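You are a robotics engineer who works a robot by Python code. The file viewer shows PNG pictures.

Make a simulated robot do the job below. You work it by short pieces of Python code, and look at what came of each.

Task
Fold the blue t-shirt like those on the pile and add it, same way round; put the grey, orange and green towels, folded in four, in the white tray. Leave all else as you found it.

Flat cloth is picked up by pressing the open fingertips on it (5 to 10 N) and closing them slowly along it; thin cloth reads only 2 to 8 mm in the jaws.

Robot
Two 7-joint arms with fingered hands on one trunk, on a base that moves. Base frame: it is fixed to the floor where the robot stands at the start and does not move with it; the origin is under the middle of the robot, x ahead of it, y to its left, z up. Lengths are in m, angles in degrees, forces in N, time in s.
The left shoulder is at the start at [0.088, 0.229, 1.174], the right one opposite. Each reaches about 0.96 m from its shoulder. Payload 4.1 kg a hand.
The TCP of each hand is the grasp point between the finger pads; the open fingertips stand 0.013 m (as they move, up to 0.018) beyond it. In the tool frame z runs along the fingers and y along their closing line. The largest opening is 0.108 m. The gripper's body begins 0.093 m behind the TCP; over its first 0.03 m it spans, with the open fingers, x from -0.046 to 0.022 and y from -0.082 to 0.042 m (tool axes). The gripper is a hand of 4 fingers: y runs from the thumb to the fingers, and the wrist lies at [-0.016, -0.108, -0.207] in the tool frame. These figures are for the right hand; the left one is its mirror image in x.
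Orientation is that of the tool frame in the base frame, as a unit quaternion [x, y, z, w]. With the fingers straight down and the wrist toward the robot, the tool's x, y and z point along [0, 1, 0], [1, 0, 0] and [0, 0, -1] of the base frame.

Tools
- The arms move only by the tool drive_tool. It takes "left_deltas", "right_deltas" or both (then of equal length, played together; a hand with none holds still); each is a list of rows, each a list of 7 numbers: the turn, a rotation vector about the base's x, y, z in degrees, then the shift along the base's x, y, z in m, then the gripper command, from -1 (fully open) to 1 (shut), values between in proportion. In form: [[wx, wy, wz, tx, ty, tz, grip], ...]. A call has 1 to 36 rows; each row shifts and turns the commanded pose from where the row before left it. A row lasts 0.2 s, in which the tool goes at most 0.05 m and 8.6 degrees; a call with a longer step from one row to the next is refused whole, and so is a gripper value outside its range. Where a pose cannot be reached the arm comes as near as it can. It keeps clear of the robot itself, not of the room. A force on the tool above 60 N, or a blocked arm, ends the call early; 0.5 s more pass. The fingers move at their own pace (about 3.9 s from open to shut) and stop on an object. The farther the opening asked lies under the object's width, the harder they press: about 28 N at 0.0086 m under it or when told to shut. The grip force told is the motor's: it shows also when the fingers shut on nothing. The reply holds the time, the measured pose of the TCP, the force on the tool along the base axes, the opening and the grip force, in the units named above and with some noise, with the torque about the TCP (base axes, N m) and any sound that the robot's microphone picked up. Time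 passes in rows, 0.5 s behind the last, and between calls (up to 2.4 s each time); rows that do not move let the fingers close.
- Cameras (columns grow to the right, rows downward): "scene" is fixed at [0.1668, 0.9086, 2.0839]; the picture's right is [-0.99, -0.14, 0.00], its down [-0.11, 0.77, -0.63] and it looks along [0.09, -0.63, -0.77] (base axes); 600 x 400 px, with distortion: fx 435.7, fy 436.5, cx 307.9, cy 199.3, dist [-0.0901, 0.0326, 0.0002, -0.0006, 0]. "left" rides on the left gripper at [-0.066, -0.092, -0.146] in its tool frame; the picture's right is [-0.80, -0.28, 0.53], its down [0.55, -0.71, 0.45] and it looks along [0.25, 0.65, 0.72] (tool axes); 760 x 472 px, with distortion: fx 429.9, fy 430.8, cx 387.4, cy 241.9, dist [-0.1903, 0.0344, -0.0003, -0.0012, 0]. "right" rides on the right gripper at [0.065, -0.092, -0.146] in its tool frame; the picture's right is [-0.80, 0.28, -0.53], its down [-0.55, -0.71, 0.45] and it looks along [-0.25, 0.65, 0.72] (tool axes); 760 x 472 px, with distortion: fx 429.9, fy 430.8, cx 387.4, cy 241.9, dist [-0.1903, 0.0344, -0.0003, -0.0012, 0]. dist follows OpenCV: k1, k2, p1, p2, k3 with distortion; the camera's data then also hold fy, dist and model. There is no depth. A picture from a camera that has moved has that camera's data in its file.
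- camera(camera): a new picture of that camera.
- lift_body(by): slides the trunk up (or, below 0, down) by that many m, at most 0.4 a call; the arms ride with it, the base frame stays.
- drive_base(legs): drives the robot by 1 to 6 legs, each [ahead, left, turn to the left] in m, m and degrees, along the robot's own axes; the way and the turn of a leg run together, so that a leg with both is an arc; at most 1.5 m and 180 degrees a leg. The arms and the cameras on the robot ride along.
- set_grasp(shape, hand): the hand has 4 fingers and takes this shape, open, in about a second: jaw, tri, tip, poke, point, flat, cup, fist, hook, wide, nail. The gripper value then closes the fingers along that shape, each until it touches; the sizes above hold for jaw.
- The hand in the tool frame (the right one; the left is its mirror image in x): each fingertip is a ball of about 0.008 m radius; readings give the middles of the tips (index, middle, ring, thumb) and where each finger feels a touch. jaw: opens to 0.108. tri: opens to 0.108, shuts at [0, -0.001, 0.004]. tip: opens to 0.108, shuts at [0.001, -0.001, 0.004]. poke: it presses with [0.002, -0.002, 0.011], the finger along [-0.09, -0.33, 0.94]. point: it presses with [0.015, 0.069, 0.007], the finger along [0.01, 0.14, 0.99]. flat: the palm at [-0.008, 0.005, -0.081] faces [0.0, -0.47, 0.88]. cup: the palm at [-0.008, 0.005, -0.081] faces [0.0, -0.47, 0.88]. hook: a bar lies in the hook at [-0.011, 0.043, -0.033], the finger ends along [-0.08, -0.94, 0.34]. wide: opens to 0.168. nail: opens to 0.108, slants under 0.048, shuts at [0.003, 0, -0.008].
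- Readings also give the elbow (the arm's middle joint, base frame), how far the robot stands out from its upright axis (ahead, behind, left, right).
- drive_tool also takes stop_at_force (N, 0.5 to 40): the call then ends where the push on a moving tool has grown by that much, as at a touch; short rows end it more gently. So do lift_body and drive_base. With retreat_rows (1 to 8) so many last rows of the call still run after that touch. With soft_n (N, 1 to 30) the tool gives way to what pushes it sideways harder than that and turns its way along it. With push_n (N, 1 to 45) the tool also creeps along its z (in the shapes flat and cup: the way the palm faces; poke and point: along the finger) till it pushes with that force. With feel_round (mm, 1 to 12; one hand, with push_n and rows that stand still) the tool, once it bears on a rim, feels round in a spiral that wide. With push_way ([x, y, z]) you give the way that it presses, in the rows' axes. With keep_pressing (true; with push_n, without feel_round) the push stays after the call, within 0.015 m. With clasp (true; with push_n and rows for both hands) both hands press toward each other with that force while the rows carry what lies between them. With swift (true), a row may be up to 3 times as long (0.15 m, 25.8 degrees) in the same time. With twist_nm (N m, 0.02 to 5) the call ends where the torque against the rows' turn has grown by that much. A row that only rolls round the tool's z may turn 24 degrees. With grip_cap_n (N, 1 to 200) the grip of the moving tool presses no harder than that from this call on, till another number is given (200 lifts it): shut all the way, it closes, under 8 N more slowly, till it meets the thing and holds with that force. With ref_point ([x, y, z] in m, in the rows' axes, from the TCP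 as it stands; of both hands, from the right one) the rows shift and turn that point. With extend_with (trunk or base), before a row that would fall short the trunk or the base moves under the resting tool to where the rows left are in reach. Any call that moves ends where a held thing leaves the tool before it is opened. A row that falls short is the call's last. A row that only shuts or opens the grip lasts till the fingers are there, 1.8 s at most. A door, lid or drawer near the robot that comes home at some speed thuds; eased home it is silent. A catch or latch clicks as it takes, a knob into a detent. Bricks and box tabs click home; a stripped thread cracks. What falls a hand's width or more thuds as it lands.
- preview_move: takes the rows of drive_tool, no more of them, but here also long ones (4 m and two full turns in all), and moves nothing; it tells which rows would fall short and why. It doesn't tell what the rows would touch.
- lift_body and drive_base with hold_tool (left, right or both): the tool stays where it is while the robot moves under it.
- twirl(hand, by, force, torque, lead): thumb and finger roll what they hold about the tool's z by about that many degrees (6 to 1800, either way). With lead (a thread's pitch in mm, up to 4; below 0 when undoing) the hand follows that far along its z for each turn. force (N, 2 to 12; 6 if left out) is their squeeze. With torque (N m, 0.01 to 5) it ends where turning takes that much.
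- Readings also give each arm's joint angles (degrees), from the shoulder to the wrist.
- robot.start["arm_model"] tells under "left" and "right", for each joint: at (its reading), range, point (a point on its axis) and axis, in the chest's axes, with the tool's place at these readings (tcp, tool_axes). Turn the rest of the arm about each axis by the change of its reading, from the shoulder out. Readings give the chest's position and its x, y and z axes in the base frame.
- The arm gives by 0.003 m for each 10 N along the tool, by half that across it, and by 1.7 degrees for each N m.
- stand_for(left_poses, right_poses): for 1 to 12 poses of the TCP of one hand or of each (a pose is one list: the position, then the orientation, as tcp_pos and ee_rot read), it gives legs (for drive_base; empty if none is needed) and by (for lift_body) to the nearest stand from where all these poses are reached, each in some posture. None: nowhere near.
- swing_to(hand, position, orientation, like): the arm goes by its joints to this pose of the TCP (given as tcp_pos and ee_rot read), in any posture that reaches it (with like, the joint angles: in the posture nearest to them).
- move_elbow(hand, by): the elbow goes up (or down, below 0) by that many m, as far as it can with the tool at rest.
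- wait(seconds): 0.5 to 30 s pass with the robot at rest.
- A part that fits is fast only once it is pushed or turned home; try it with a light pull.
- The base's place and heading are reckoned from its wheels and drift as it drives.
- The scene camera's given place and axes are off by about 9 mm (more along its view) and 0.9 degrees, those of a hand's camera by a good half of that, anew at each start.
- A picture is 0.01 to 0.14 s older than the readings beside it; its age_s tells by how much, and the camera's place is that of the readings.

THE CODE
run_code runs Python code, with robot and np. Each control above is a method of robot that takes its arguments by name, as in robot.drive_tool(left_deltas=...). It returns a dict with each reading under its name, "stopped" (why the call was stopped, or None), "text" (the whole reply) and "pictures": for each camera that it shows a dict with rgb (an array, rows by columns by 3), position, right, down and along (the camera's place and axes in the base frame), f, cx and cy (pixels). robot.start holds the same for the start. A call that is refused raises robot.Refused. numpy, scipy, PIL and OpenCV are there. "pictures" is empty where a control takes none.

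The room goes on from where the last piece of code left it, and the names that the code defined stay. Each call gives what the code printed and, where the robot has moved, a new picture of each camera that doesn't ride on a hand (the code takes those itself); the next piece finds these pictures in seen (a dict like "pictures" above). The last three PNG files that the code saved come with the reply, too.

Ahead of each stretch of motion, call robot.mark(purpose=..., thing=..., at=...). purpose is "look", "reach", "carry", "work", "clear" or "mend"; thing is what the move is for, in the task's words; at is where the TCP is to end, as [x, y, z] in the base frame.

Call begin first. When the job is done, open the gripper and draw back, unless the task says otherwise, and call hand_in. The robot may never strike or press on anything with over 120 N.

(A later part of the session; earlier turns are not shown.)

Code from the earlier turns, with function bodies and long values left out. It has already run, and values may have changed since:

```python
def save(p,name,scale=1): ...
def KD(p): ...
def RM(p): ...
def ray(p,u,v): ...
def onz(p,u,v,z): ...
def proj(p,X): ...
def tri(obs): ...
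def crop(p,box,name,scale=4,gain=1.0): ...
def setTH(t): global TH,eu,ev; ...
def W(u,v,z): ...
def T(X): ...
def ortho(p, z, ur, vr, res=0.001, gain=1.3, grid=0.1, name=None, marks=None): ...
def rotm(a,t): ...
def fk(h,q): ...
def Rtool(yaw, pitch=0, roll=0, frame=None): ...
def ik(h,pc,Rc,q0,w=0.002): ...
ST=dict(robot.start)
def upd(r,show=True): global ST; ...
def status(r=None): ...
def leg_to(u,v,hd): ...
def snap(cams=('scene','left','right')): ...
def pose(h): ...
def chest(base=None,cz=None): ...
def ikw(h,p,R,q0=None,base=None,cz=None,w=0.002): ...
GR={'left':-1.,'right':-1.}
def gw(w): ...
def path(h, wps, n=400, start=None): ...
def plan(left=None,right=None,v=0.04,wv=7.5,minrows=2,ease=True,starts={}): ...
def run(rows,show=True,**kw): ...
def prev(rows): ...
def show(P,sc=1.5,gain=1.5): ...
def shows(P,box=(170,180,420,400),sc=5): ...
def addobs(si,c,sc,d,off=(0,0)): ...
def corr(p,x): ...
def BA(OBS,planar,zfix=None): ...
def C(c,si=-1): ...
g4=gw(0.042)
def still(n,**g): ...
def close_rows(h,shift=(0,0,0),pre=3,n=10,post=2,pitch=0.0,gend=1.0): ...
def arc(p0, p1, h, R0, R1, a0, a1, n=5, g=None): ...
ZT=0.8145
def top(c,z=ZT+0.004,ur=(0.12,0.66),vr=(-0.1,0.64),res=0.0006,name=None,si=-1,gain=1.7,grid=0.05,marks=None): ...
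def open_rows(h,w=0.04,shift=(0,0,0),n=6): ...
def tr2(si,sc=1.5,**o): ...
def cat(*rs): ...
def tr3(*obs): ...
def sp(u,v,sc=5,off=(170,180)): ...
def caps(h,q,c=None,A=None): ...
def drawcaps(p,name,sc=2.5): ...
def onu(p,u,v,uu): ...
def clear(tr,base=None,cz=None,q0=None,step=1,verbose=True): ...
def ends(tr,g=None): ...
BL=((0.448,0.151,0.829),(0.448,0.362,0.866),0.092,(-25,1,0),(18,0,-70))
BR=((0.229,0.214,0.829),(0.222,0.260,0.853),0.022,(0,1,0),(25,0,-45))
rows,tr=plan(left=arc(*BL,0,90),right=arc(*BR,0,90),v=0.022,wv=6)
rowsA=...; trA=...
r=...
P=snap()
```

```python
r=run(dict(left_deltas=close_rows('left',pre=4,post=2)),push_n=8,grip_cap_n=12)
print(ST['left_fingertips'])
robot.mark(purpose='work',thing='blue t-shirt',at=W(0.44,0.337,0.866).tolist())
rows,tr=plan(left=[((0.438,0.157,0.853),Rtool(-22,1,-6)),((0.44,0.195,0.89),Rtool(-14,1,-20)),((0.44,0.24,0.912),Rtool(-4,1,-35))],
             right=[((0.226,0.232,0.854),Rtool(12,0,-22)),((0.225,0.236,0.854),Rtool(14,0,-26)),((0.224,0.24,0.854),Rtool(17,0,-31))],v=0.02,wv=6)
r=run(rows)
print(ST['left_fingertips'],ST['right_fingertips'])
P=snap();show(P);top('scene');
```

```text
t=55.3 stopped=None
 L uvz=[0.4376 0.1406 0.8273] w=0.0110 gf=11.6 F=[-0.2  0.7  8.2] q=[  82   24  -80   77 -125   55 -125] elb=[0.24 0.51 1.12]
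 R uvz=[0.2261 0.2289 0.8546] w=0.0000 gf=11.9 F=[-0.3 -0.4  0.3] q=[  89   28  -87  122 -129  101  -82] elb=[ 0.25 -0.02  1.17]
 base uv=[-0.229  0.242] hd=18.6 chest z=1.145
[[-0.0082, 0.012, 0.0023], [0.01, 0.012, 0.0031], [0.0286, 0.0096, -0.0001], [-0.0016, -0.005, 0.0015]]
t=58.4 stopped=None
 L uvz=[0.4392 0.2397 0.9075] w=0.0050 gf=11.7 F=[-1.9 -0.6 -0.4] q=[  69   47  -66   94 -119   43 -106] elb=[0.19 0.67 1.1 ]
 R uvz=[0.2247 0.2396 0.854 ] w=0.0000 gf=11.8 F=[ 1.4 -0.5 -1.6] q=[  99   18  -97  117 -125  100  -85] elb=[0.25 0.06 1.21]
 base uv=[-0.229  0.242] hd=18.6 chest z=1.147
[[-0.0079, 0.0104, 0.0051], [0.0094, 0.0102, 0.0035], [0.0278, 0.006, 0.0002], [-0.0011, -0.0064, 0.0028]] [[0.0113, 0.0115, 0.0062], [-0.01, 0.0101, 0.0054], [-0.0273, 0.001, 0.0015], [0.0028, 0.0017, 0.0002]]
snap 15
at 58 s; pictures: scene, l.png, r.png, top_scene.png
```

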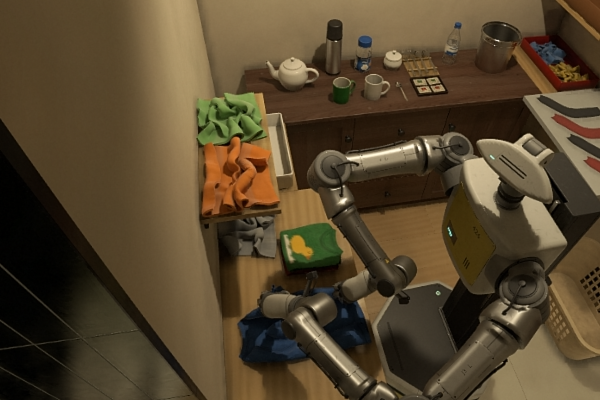

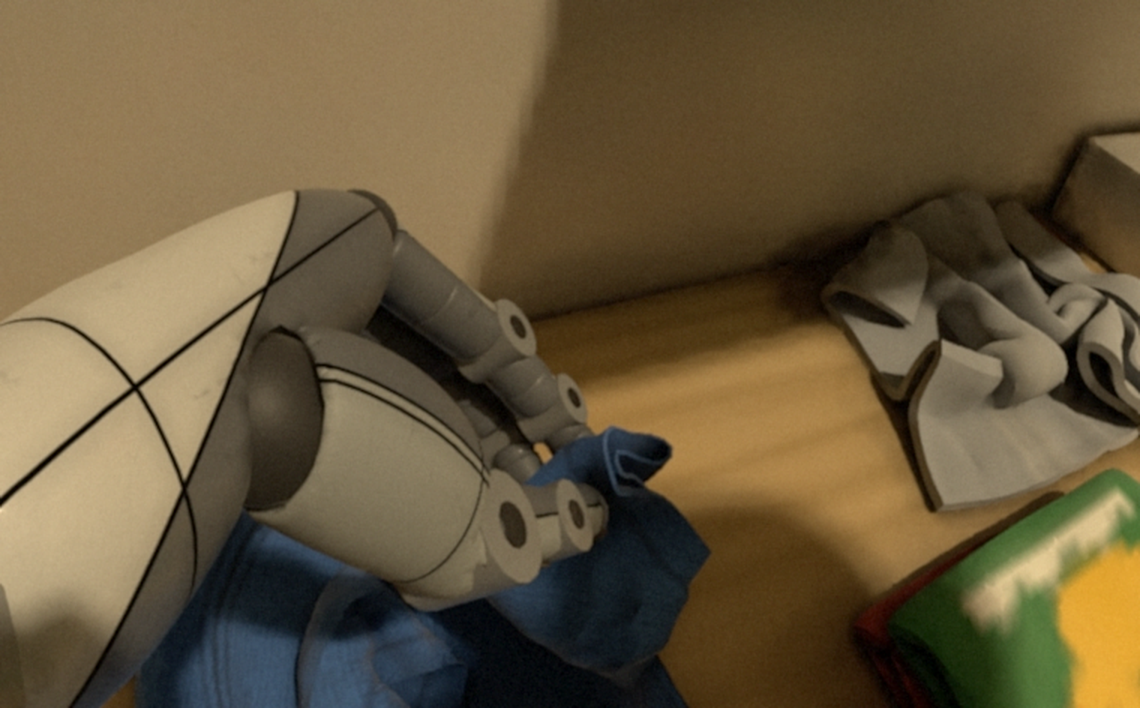

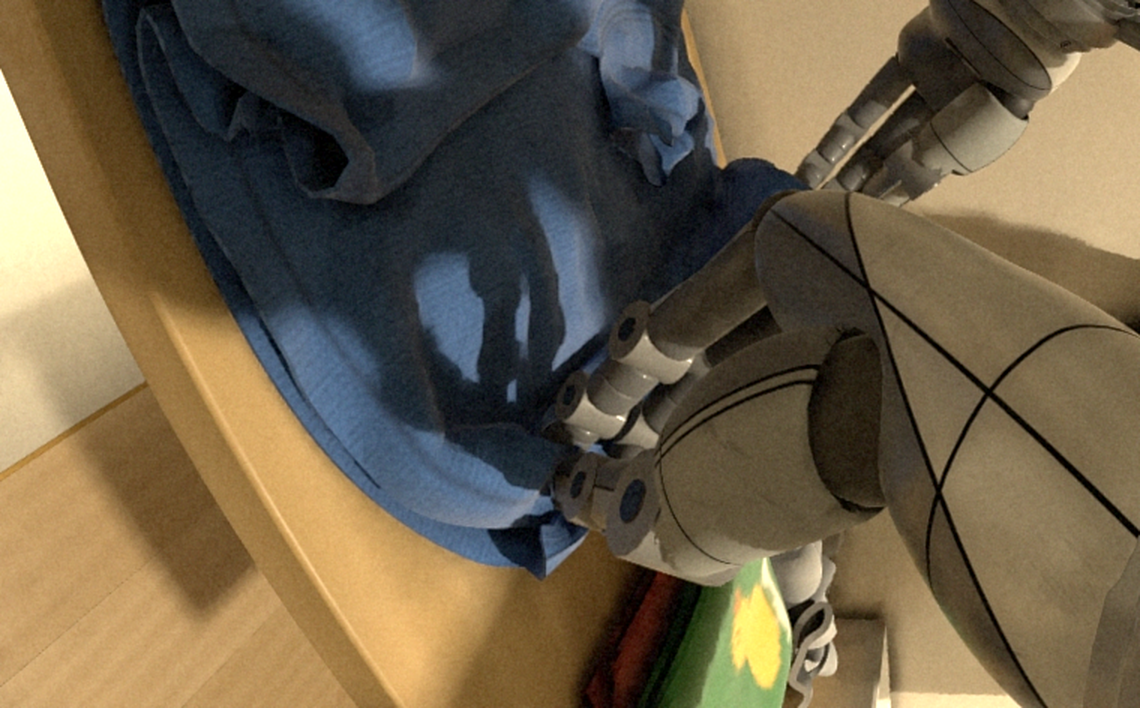

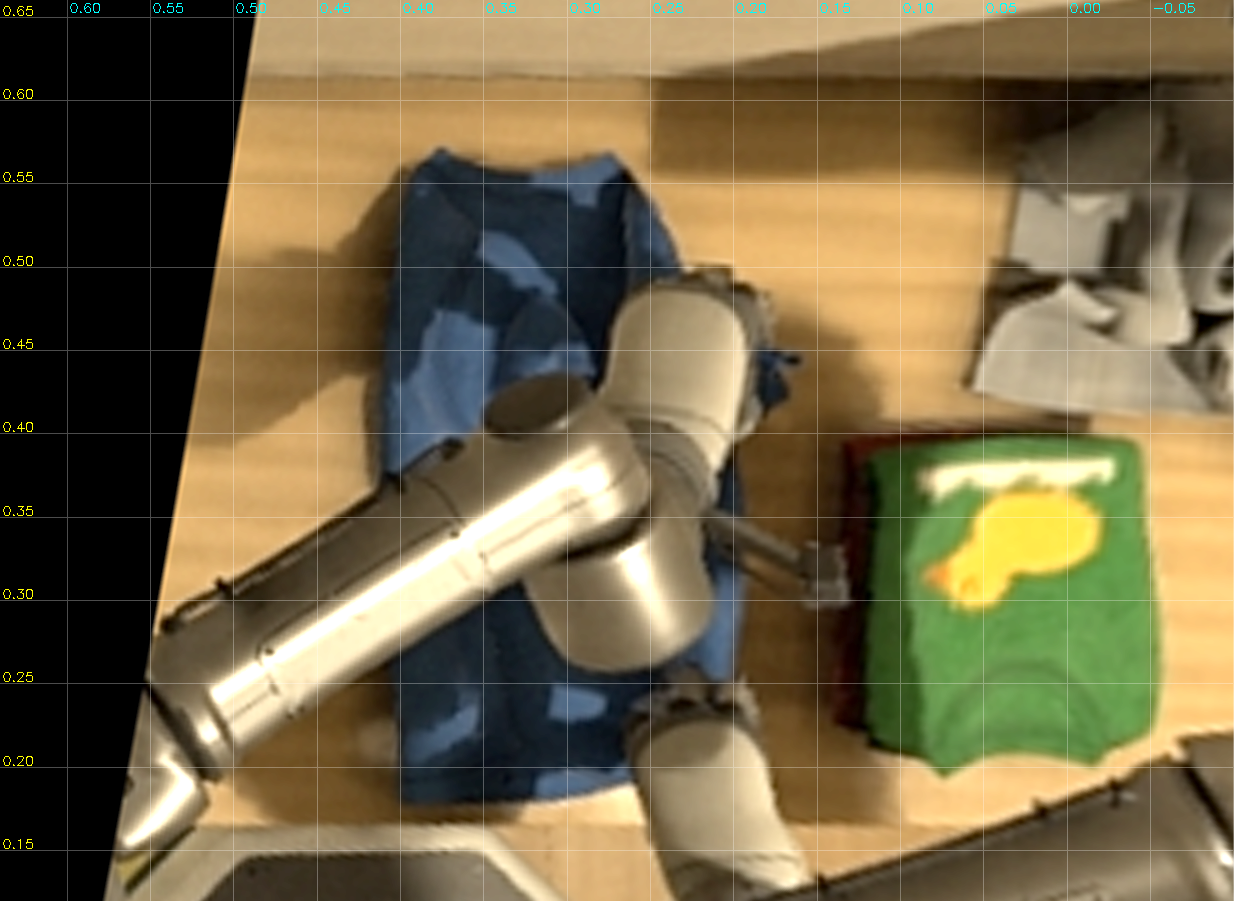

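```python
rows,tr=plan(left=[((0.44,0.285,0.908),Rtool(5,1,-49)),((0.442,0.32,0.89),Rtool(12,0,-62)),((0.443,0.335,0.868),Rtool(16,0,-70))],
             right=[((0.223,0.25,0.858),Rtool(20,0,-37)),((0.221,0.26,0.857),Rtool(23,0,-42)),((0.22,0.266,0.853),Rtool(25,0,-45))],v=0.02,wv=6)
clear(tr)
r=run(rows)
print(ST['left_fingertips'],ST['right_fingertips'])
P=snap();show(P);top('scene');
```

```text
n 10 short {} {('left', 'table'): (np.float64(0.034), 'palm', 9)} {'left': array([  35.,   49.,  -42.,   98., -140.,   18.,  -82.]), 'right': array([ 102.,    7., -101.,  111., -125.,  105.,  -92.])}
t=60.8 stopped=None
 L uvz=[0.4433 0.3354 0.8674] w=0.0050 gf=11.8 F=[-5.8 -0.8 -4.1] q=[  35   50  -42   99 -142   19  -80] elb=[0.06 0.74 0.96]
 R uvz=[0.2197 0.2665 0.8526] w=0.0000 gf=12.3 F=[2.9 0.8 0.3] q=[ 105    6 -103  111 -122  102  -90] elb=[0.22 0.15 1.23]
 base uv=[-0.229  0.242] hd=18.6 chest z=1.145
[[-0.0079, 0.0104, 0.0051], [0.0094, 0.0102, 0.0035], [0.0278, 0.006, 0.0002], [-0.0011, -0.0064, 0.0028]] [[0.0113, 0.0115, 0.0062], [-0.01, 0.0101, 0.0054], [-0.0273, 0.001, 0.0015], [0.0033, 0.0001, 0.0008]]
snap 16
at 61 s; pictures: scene, l.png, r.png, top_scene.png
```

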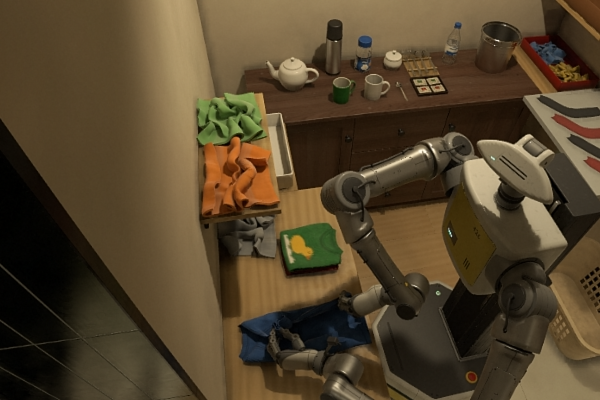

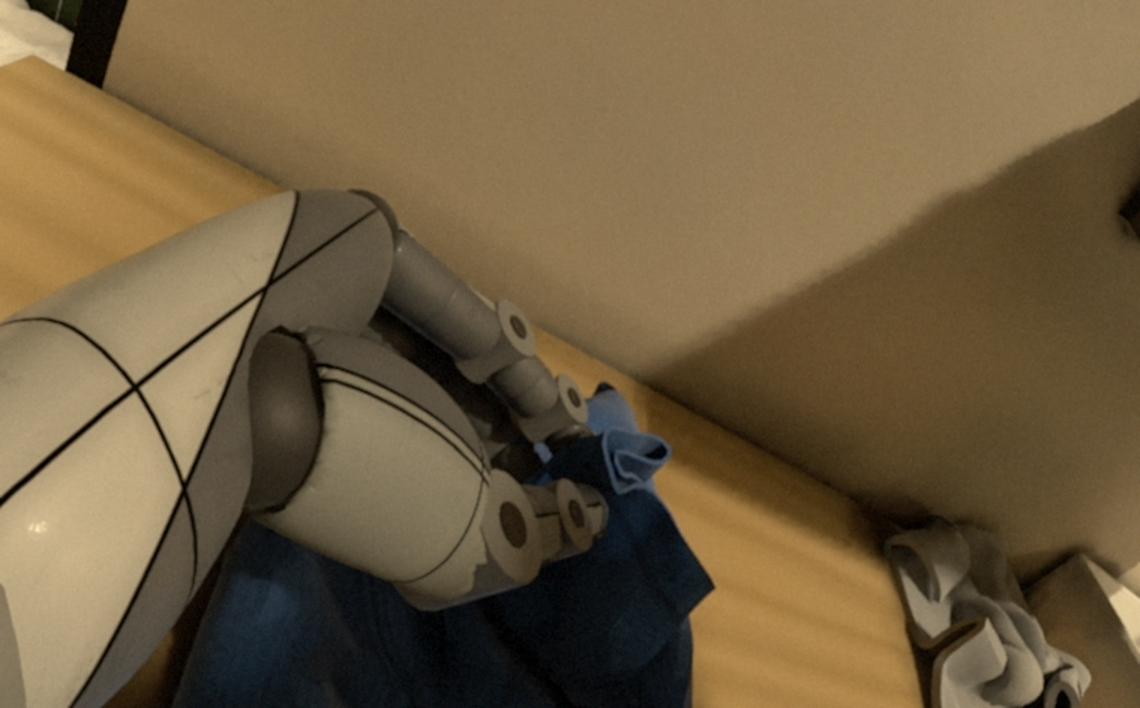

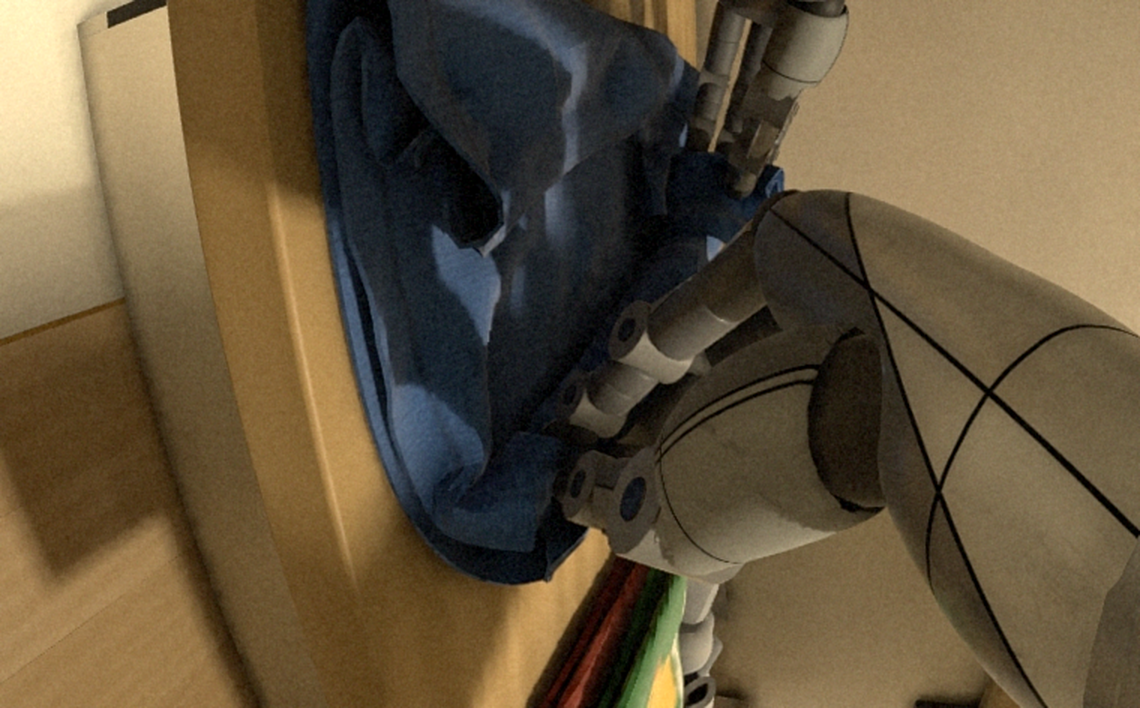

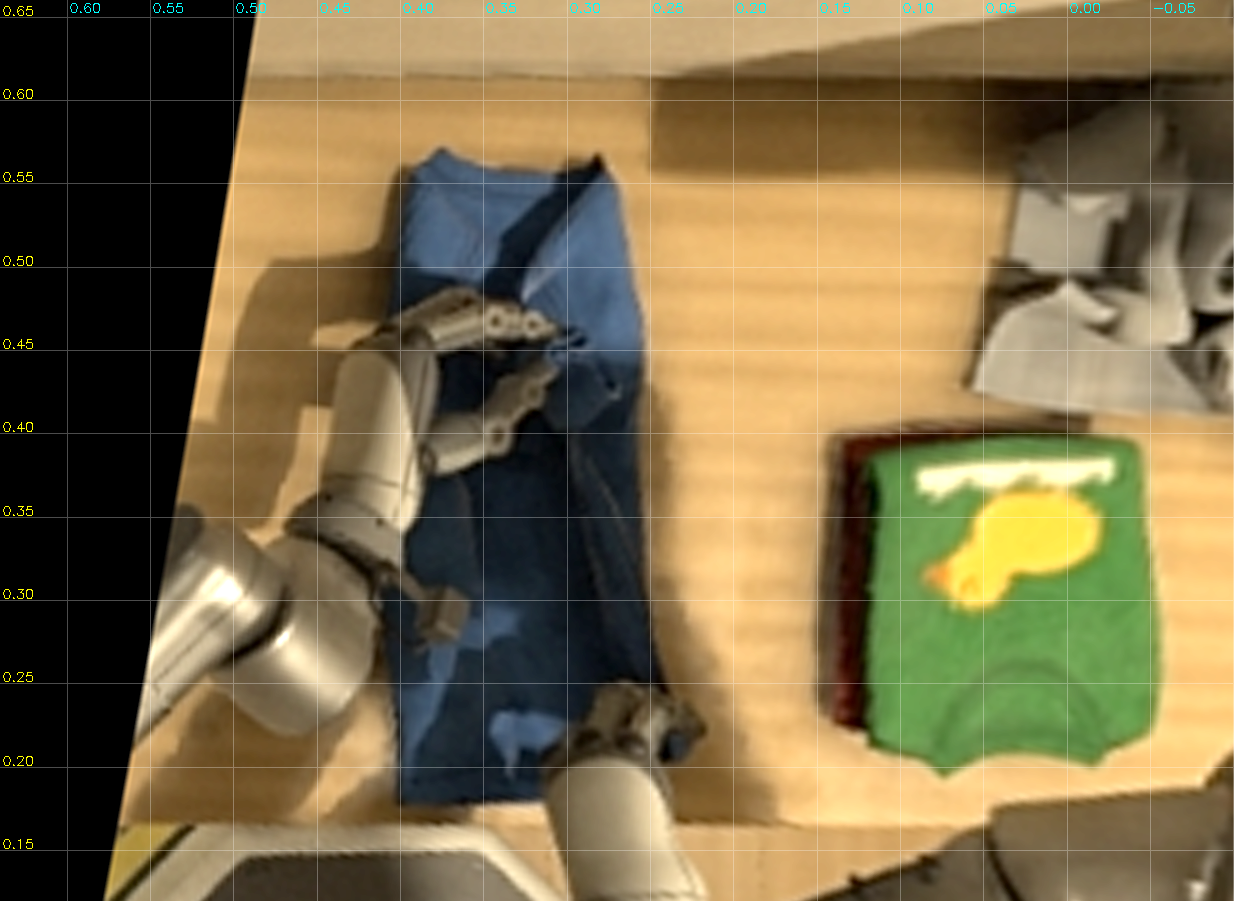

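```python
rows,tr=plan(left=[((0.452,0.305,0.888),Rtool(16,0,-70)),((0.457,0.305,0.868),Rtool(16,0,-72))],v=0.012,wv=6)
r=run(rows)
P=snap();show(P);top('scene');
```

```text
t=62.8 stopped=None
 L uvz=[0.457  0.3046 0.868 ] w=0.0050 gf=12.0 F=[-6.5 -0.1 -3. ] q=[  36   44  -41   96 -144   19  -80] elb=[0.07 0.72 0.94]
 R uvz=[0.2195 0.2667 0.8527] w=0.0000 gf=12.4 F=[3.3 0.6 0.3] q=[ 105    6 -103  111 -122  103  -90] elb=[0.22 0.15 1.23]
 base uv=[-0.229  0.242] hd=18.6 chest z=1.145
snap 17
at 63 s; pictures: scene, l.png, r.png, top_scene.png
```

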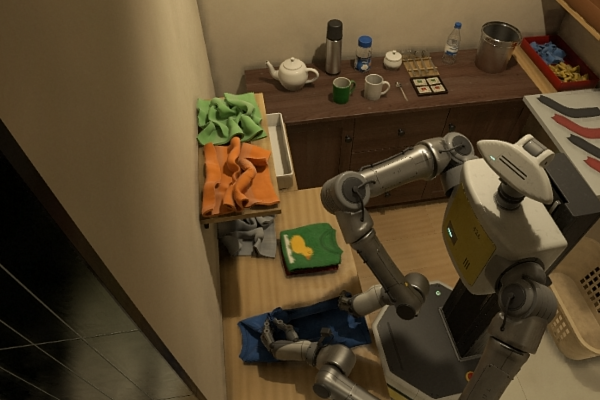

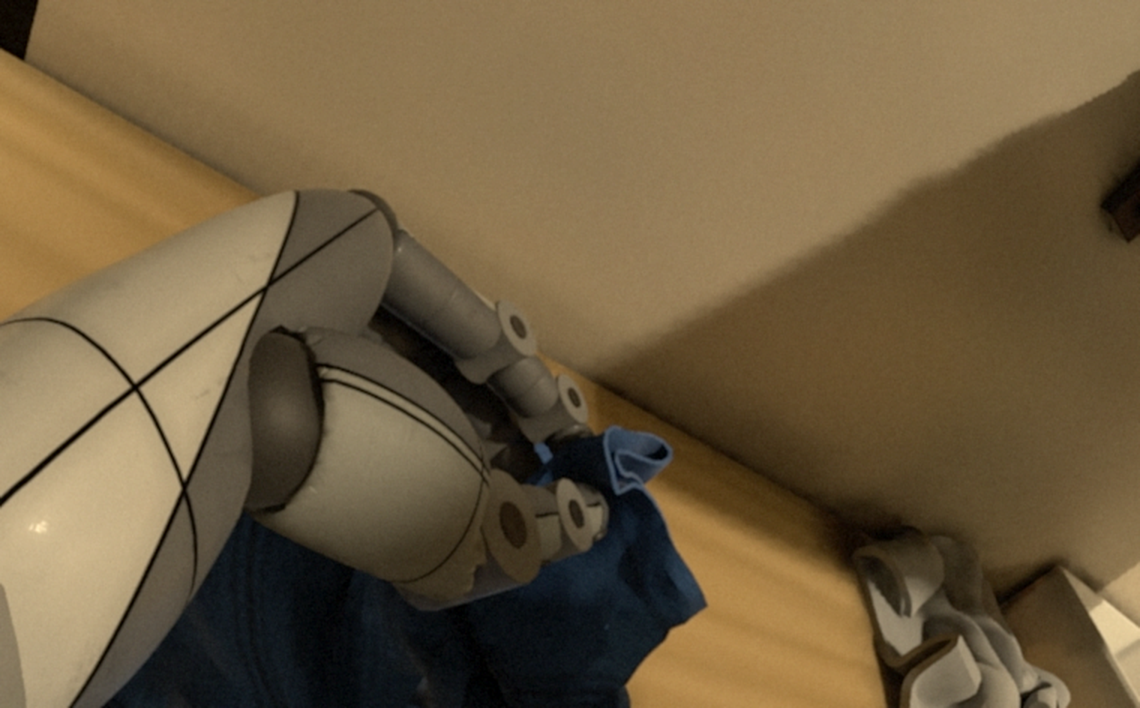

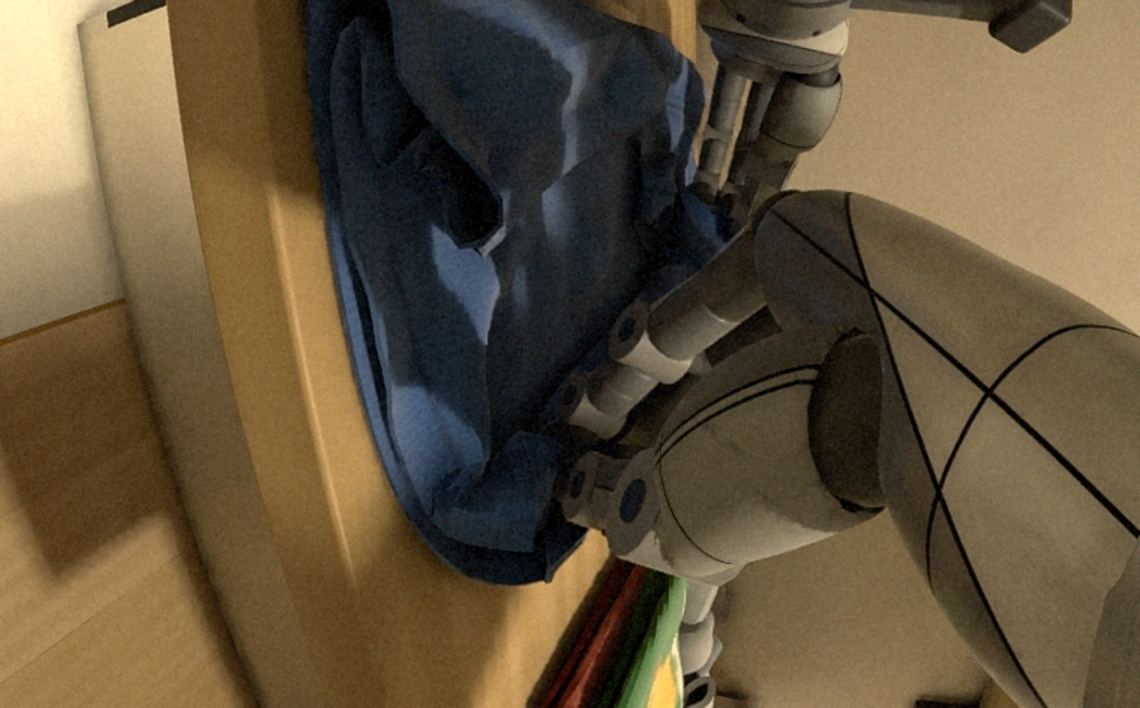

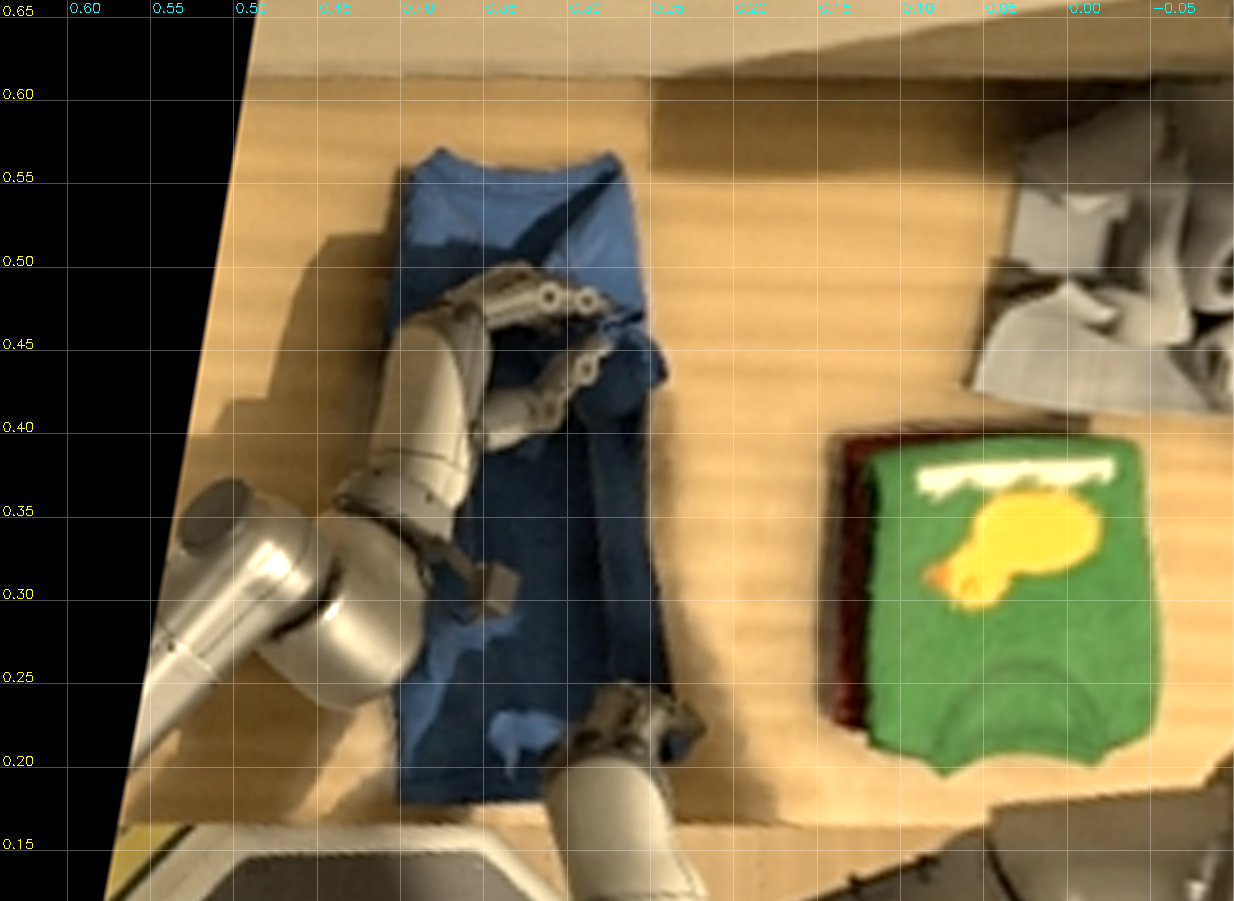

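```python
robot.mark(purpose='work',thing='blue t-shirt',at=W(0.45,0.215,0.885).tolist())
r=run(dict(left_deltas=open_rows('left',0.042,(0,0.008,0.002),5),right_deltas=open_rows('right',0.036,(0,0.006,0.002),5)))
rows,tr=plan(left=[((0.457,0.335,0.90),Rtool(13,0,-58)),((0.455,0.29,0.95),Rtool(6,0,-35)),((0.45,0.225,0.93),Rtool(0,1,-22)),((0.45,0.212,0.885),Rtool(0,1,-20))],
             right=[((0.22,0.28,0.885),Rtool(20,0,-35)),((0.222,0.245,0.915),Rtool(12,0,-20)),((0.226,0.195,0.90),Rtool(8,1,-10),gw(0.03)),((0.228,0.185,0.872),Rtool(8,1,-8),gw(0.03))],v=0.035,wv=7)
clear(tr)
r=run(rows)
P=snap();show(P);top('scene');
```

```text
t=64.1 stopped=None
 L uvz=[0.4567 0.3127 0.8699] w=0.0421 gf=0.1 F=[-4.7  0.  -3.4] q=[  36   46  -42   96 -143   18  -80] elb=[0.07 0.72 0.94]
 R uvz=[0.22   0.2721 0.8544] w=0.0365 gf=0.0 F=[ 3.2 -0.9 -1.3] q=[ 106    6 -102  110 -122  102  -90] elb=[0.22 0.15 1.23]
 base uv=[-0.229  0.242] hd=18.6 chest z=1.145
n 12 short {} {('left', 'table'): (np.float64(0.032), 'palm', 0)} {'left': array([  75.,   37.,  -68.,   89., -129.,   60., -101.]), 'right': array([  94.,   41.,  -93.,  131., -129.,   87.,  -74.])}
t=67.5 stopped=None
 L uvz=[0.4505 0.2125 0.8852] w=0.0421 gf=0.0 F=[-1.6 -0.7 -0.4] q=[  76   38  -70   90 -127   59  -99] elb=[0.22 0.61 1.12]
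 R uvz=[0.2277 0.1855 0.8721] w=0.0315 gf=0.1 F=[0.2 0.8 0.1] q=[  94   40  -93  131 -129   88  -73] elb=[ 0.23 -0.09  1.23]
 base uv=[-0.229  0.242] hd=18.6 chest z=1.146
snap 18
at 68 s; pictures: scene, l.png, r.png, top_scene.png
```

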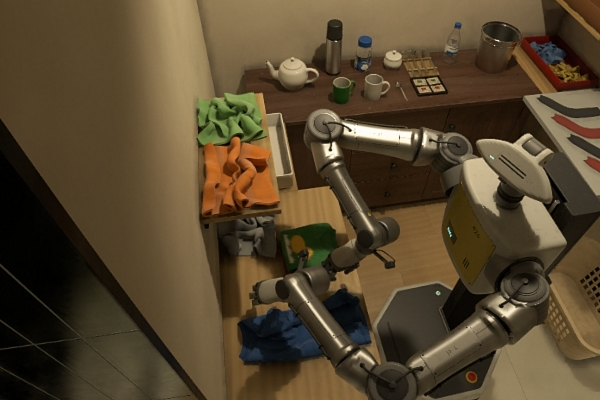

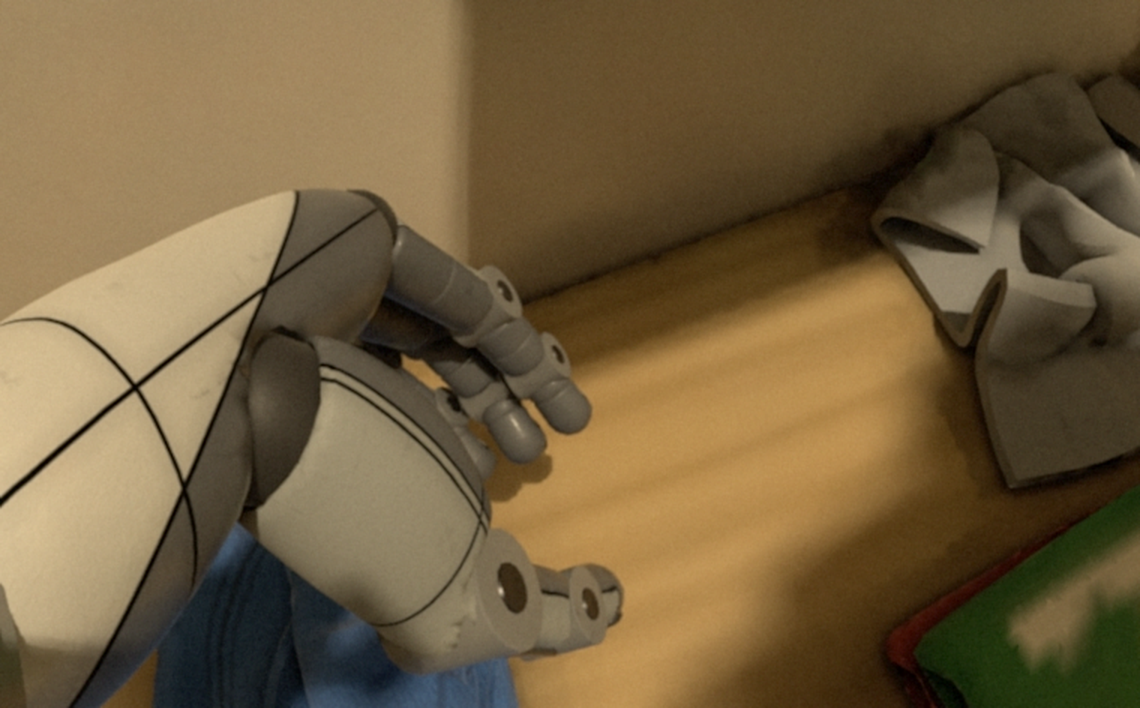

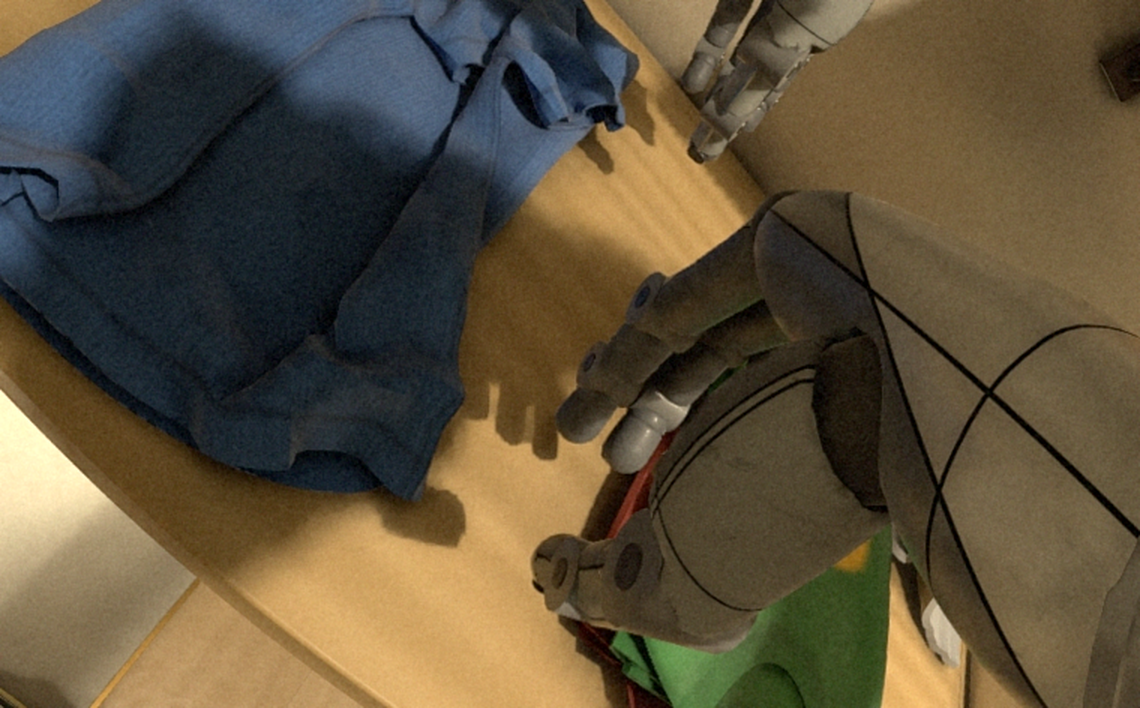

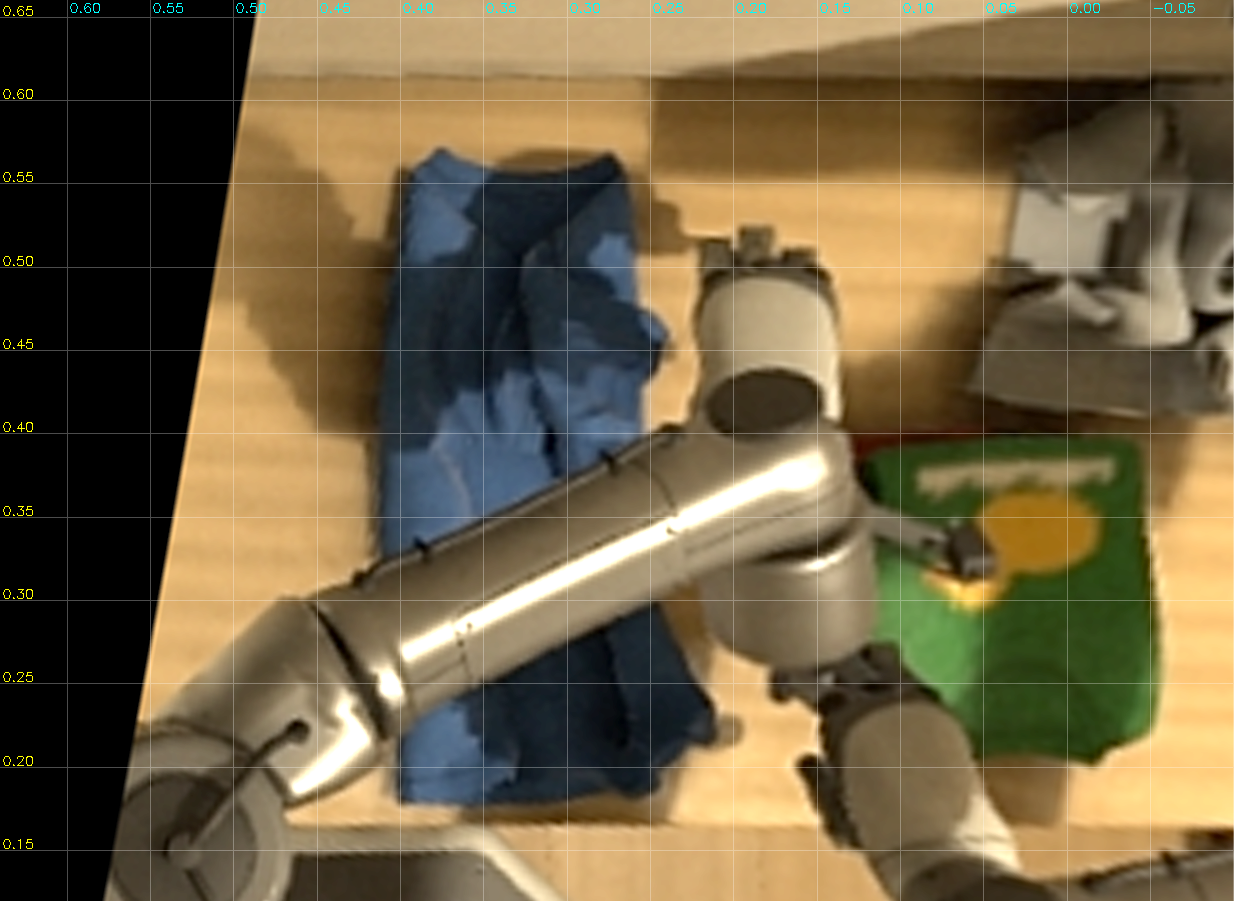

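```python
def oS(u,v,si=-1,z=ZT+0.004): return tuple(proj(C('scene',si),W(u,v,z))[0])
def trRS(c,uv,ouv,si=-1): return tr3((c,si,(uv[0]+.5)/1.5-.5,(uv[1]+.5)/1.5-.5),('scene',si,*oS(*ouv,si)))
trRS('right',(418,500),(0.213,0.213));trRS('right',(625,125),(0.44,0.245));trRS('right',(638,65),(0.465,0.24));trRS('right',(463,398),(0.235,0.213))
crop(P['right'],(260,0,460,130),'c.png',6,2.3)
top('right',ur=(0.14,0.62),vr=(0.1,0.48),res=0.0005,gain=2.2);
```

```text
[0.2138 0.213  0.8214] [0.0013, 0.0013]
[0.4407 0.2502 0.84  ] [0.0043, 0.0043]
[0.4634 0.2631 0.8618] [0.0028, 0.0028]
[0.239  0.2249 0.8438] [0.0003, 0.0003]
at 68 s; pictures: c.png, top_right.png
```

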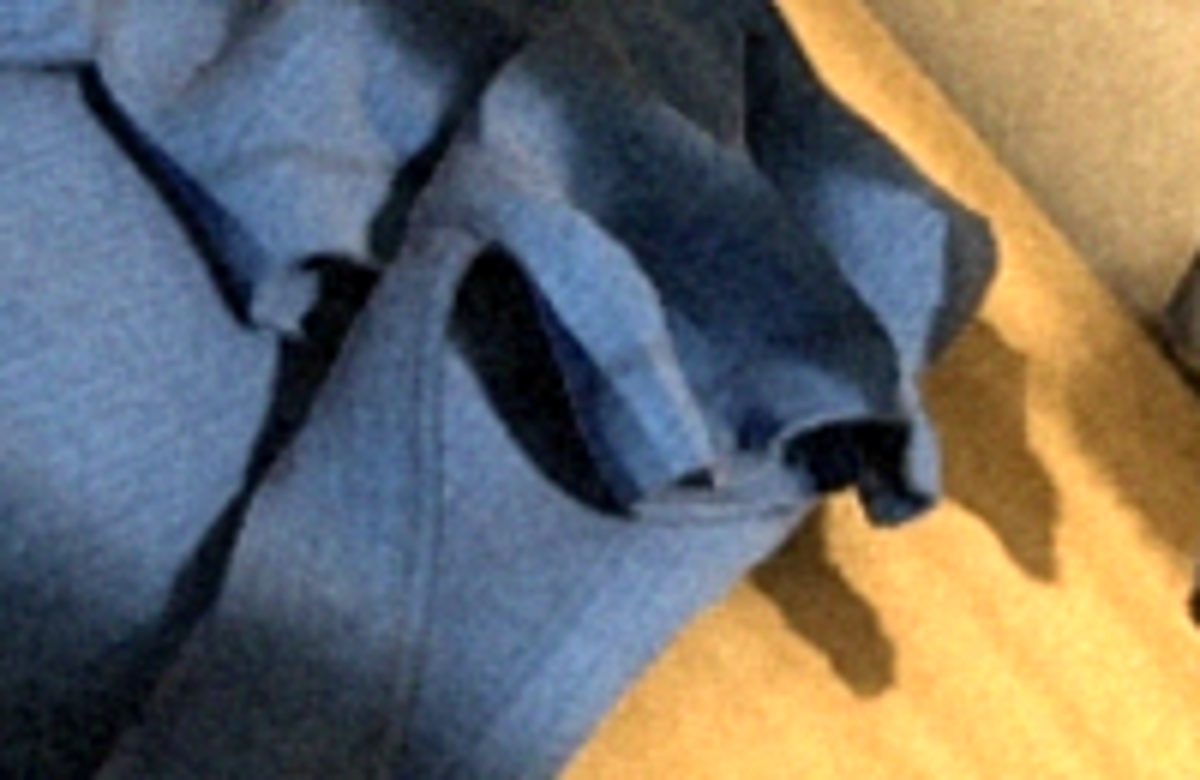

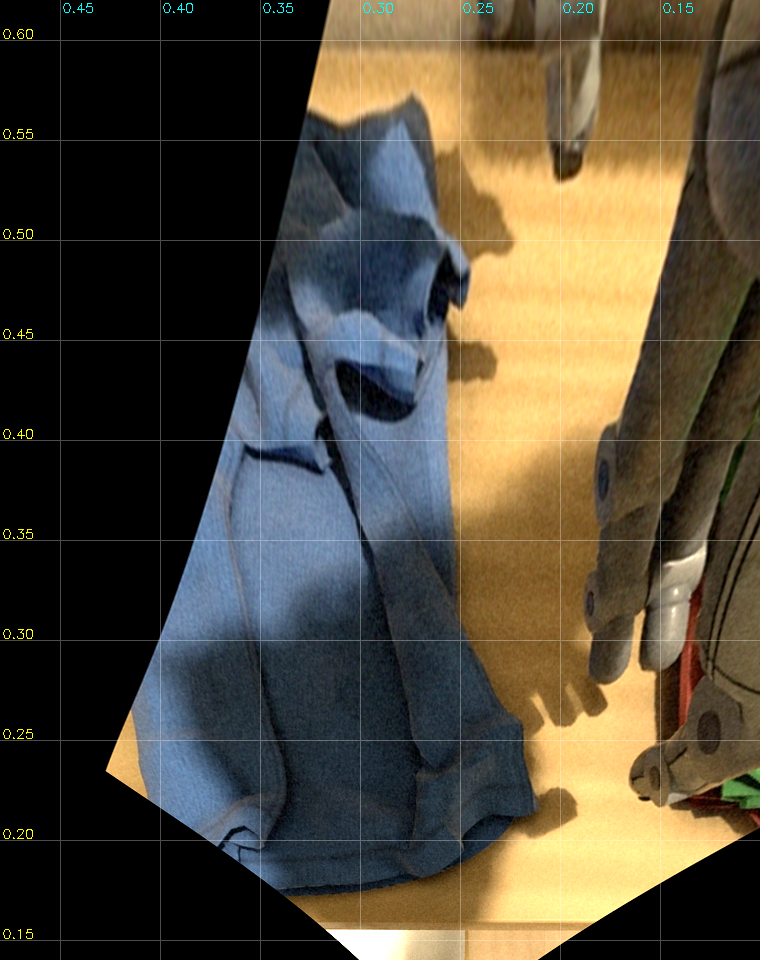

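```python
robot.mark(purpose='work',thing='blue t-shirt',at=W(0.441,0.39,0.85).tolist())
g2=gw(0.02);g1=gw(0.016)
rows0,tr0=plan(left=[((0.441,0.208,0.853),Rtool(-25,1,0),g2)],right=[((0.236,0.187,0.836),Rtool(25,1,3),g1)],v=0.015,wv=6)
rows1,tr1=plan(left=[((0.441,0.236,0.846),Rtool(-25,1,0)),((0.441,0.256,0.862),None),((0.441,0.28,0.874),Rtool(-23,1,-3)),((0.441,0.31,0.872),Rtool(-20,1,-6)),((0.441,0.34,0.860),Rtool(-18,1,-9)),((0.441,0.368,0.852),Rtool(-15,1,-10)),((0.441,0.39,0.853),None),((0.445,0.41,0.90),None)],
  right=[((0.236,0.202,0.829),Rtool(25,1,3)),((0.236,0.22,0.834),None),((0.234,0.242,0.846),Rtool(22,1,-2)),((0.23,0.267,0.850),Rtool(18,1,-6)),((0.225,0.295,0.842),Rtool(15,1,-10)),((0.222,0.315,0.837),Rtool(12,1,-10)),((0.222,0.33,0.838),None),((0.23,0.32,0.89),Rtool(10,1,-4))],v=0.016,wv=6,
  starts={'left':(tr0['left'][0][-1],tr0['left'][1][-1],g2),'right':(tr0['right'][0][-1],tr0['right'][1][-1],g1)})
qs=clear(tr0);clear(tr1,q0=qs)
r=run(cat(rows0,rows1))
P=snap();show(P);top('scene');
```

```text
n 8 short {} {('right', 'pile'): (np.float64(0.041), 'palm', 7), 'arms': (np.float64(0.044), 'cam', 'palm', 7)} {'left': array([  81.,   33.,  -78.,   84., -122.,   55., -129.]), 'right': array([  88.,   51.,  -97.,  131., -140.,   60.,  -87.])}
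n 19 short {} {('right', 'pile'): (np.float64(0.04), 'palm', 1), 'arms': (np.float64(0.044), 'cam', 'palm', 0)} {'left': array([  73.,   62.,  -74.,   93., -105.,   45., -140.]), 'right': array([  96.,   24.,  -86.,  116., -125.,   88.,  -75.])}
t=73.7 stopped=None
 L uvz=[0.445  0.4097 0.8998] w=0.0198 gf=0.1 F=[-0.6  0.1 -0.8] q=[  74   62  -74   94 -106   45 -138] elb=[0.14 0.74 1.16]
 R uvz=[0.2301 0.3192 0.8897] w=0.0157 gf=0.0 F=[ 0.3  1.2 -2.3] q=[  96   24  -86  117 -125   89  -75] elb=[0.25 0.01 1.22]
 base uv=[-0.229  0.242] hd=18.6 chest z=1.146
snap 19
at 74 s; pictures: scene, l.png, r.png, top_scene.png
```

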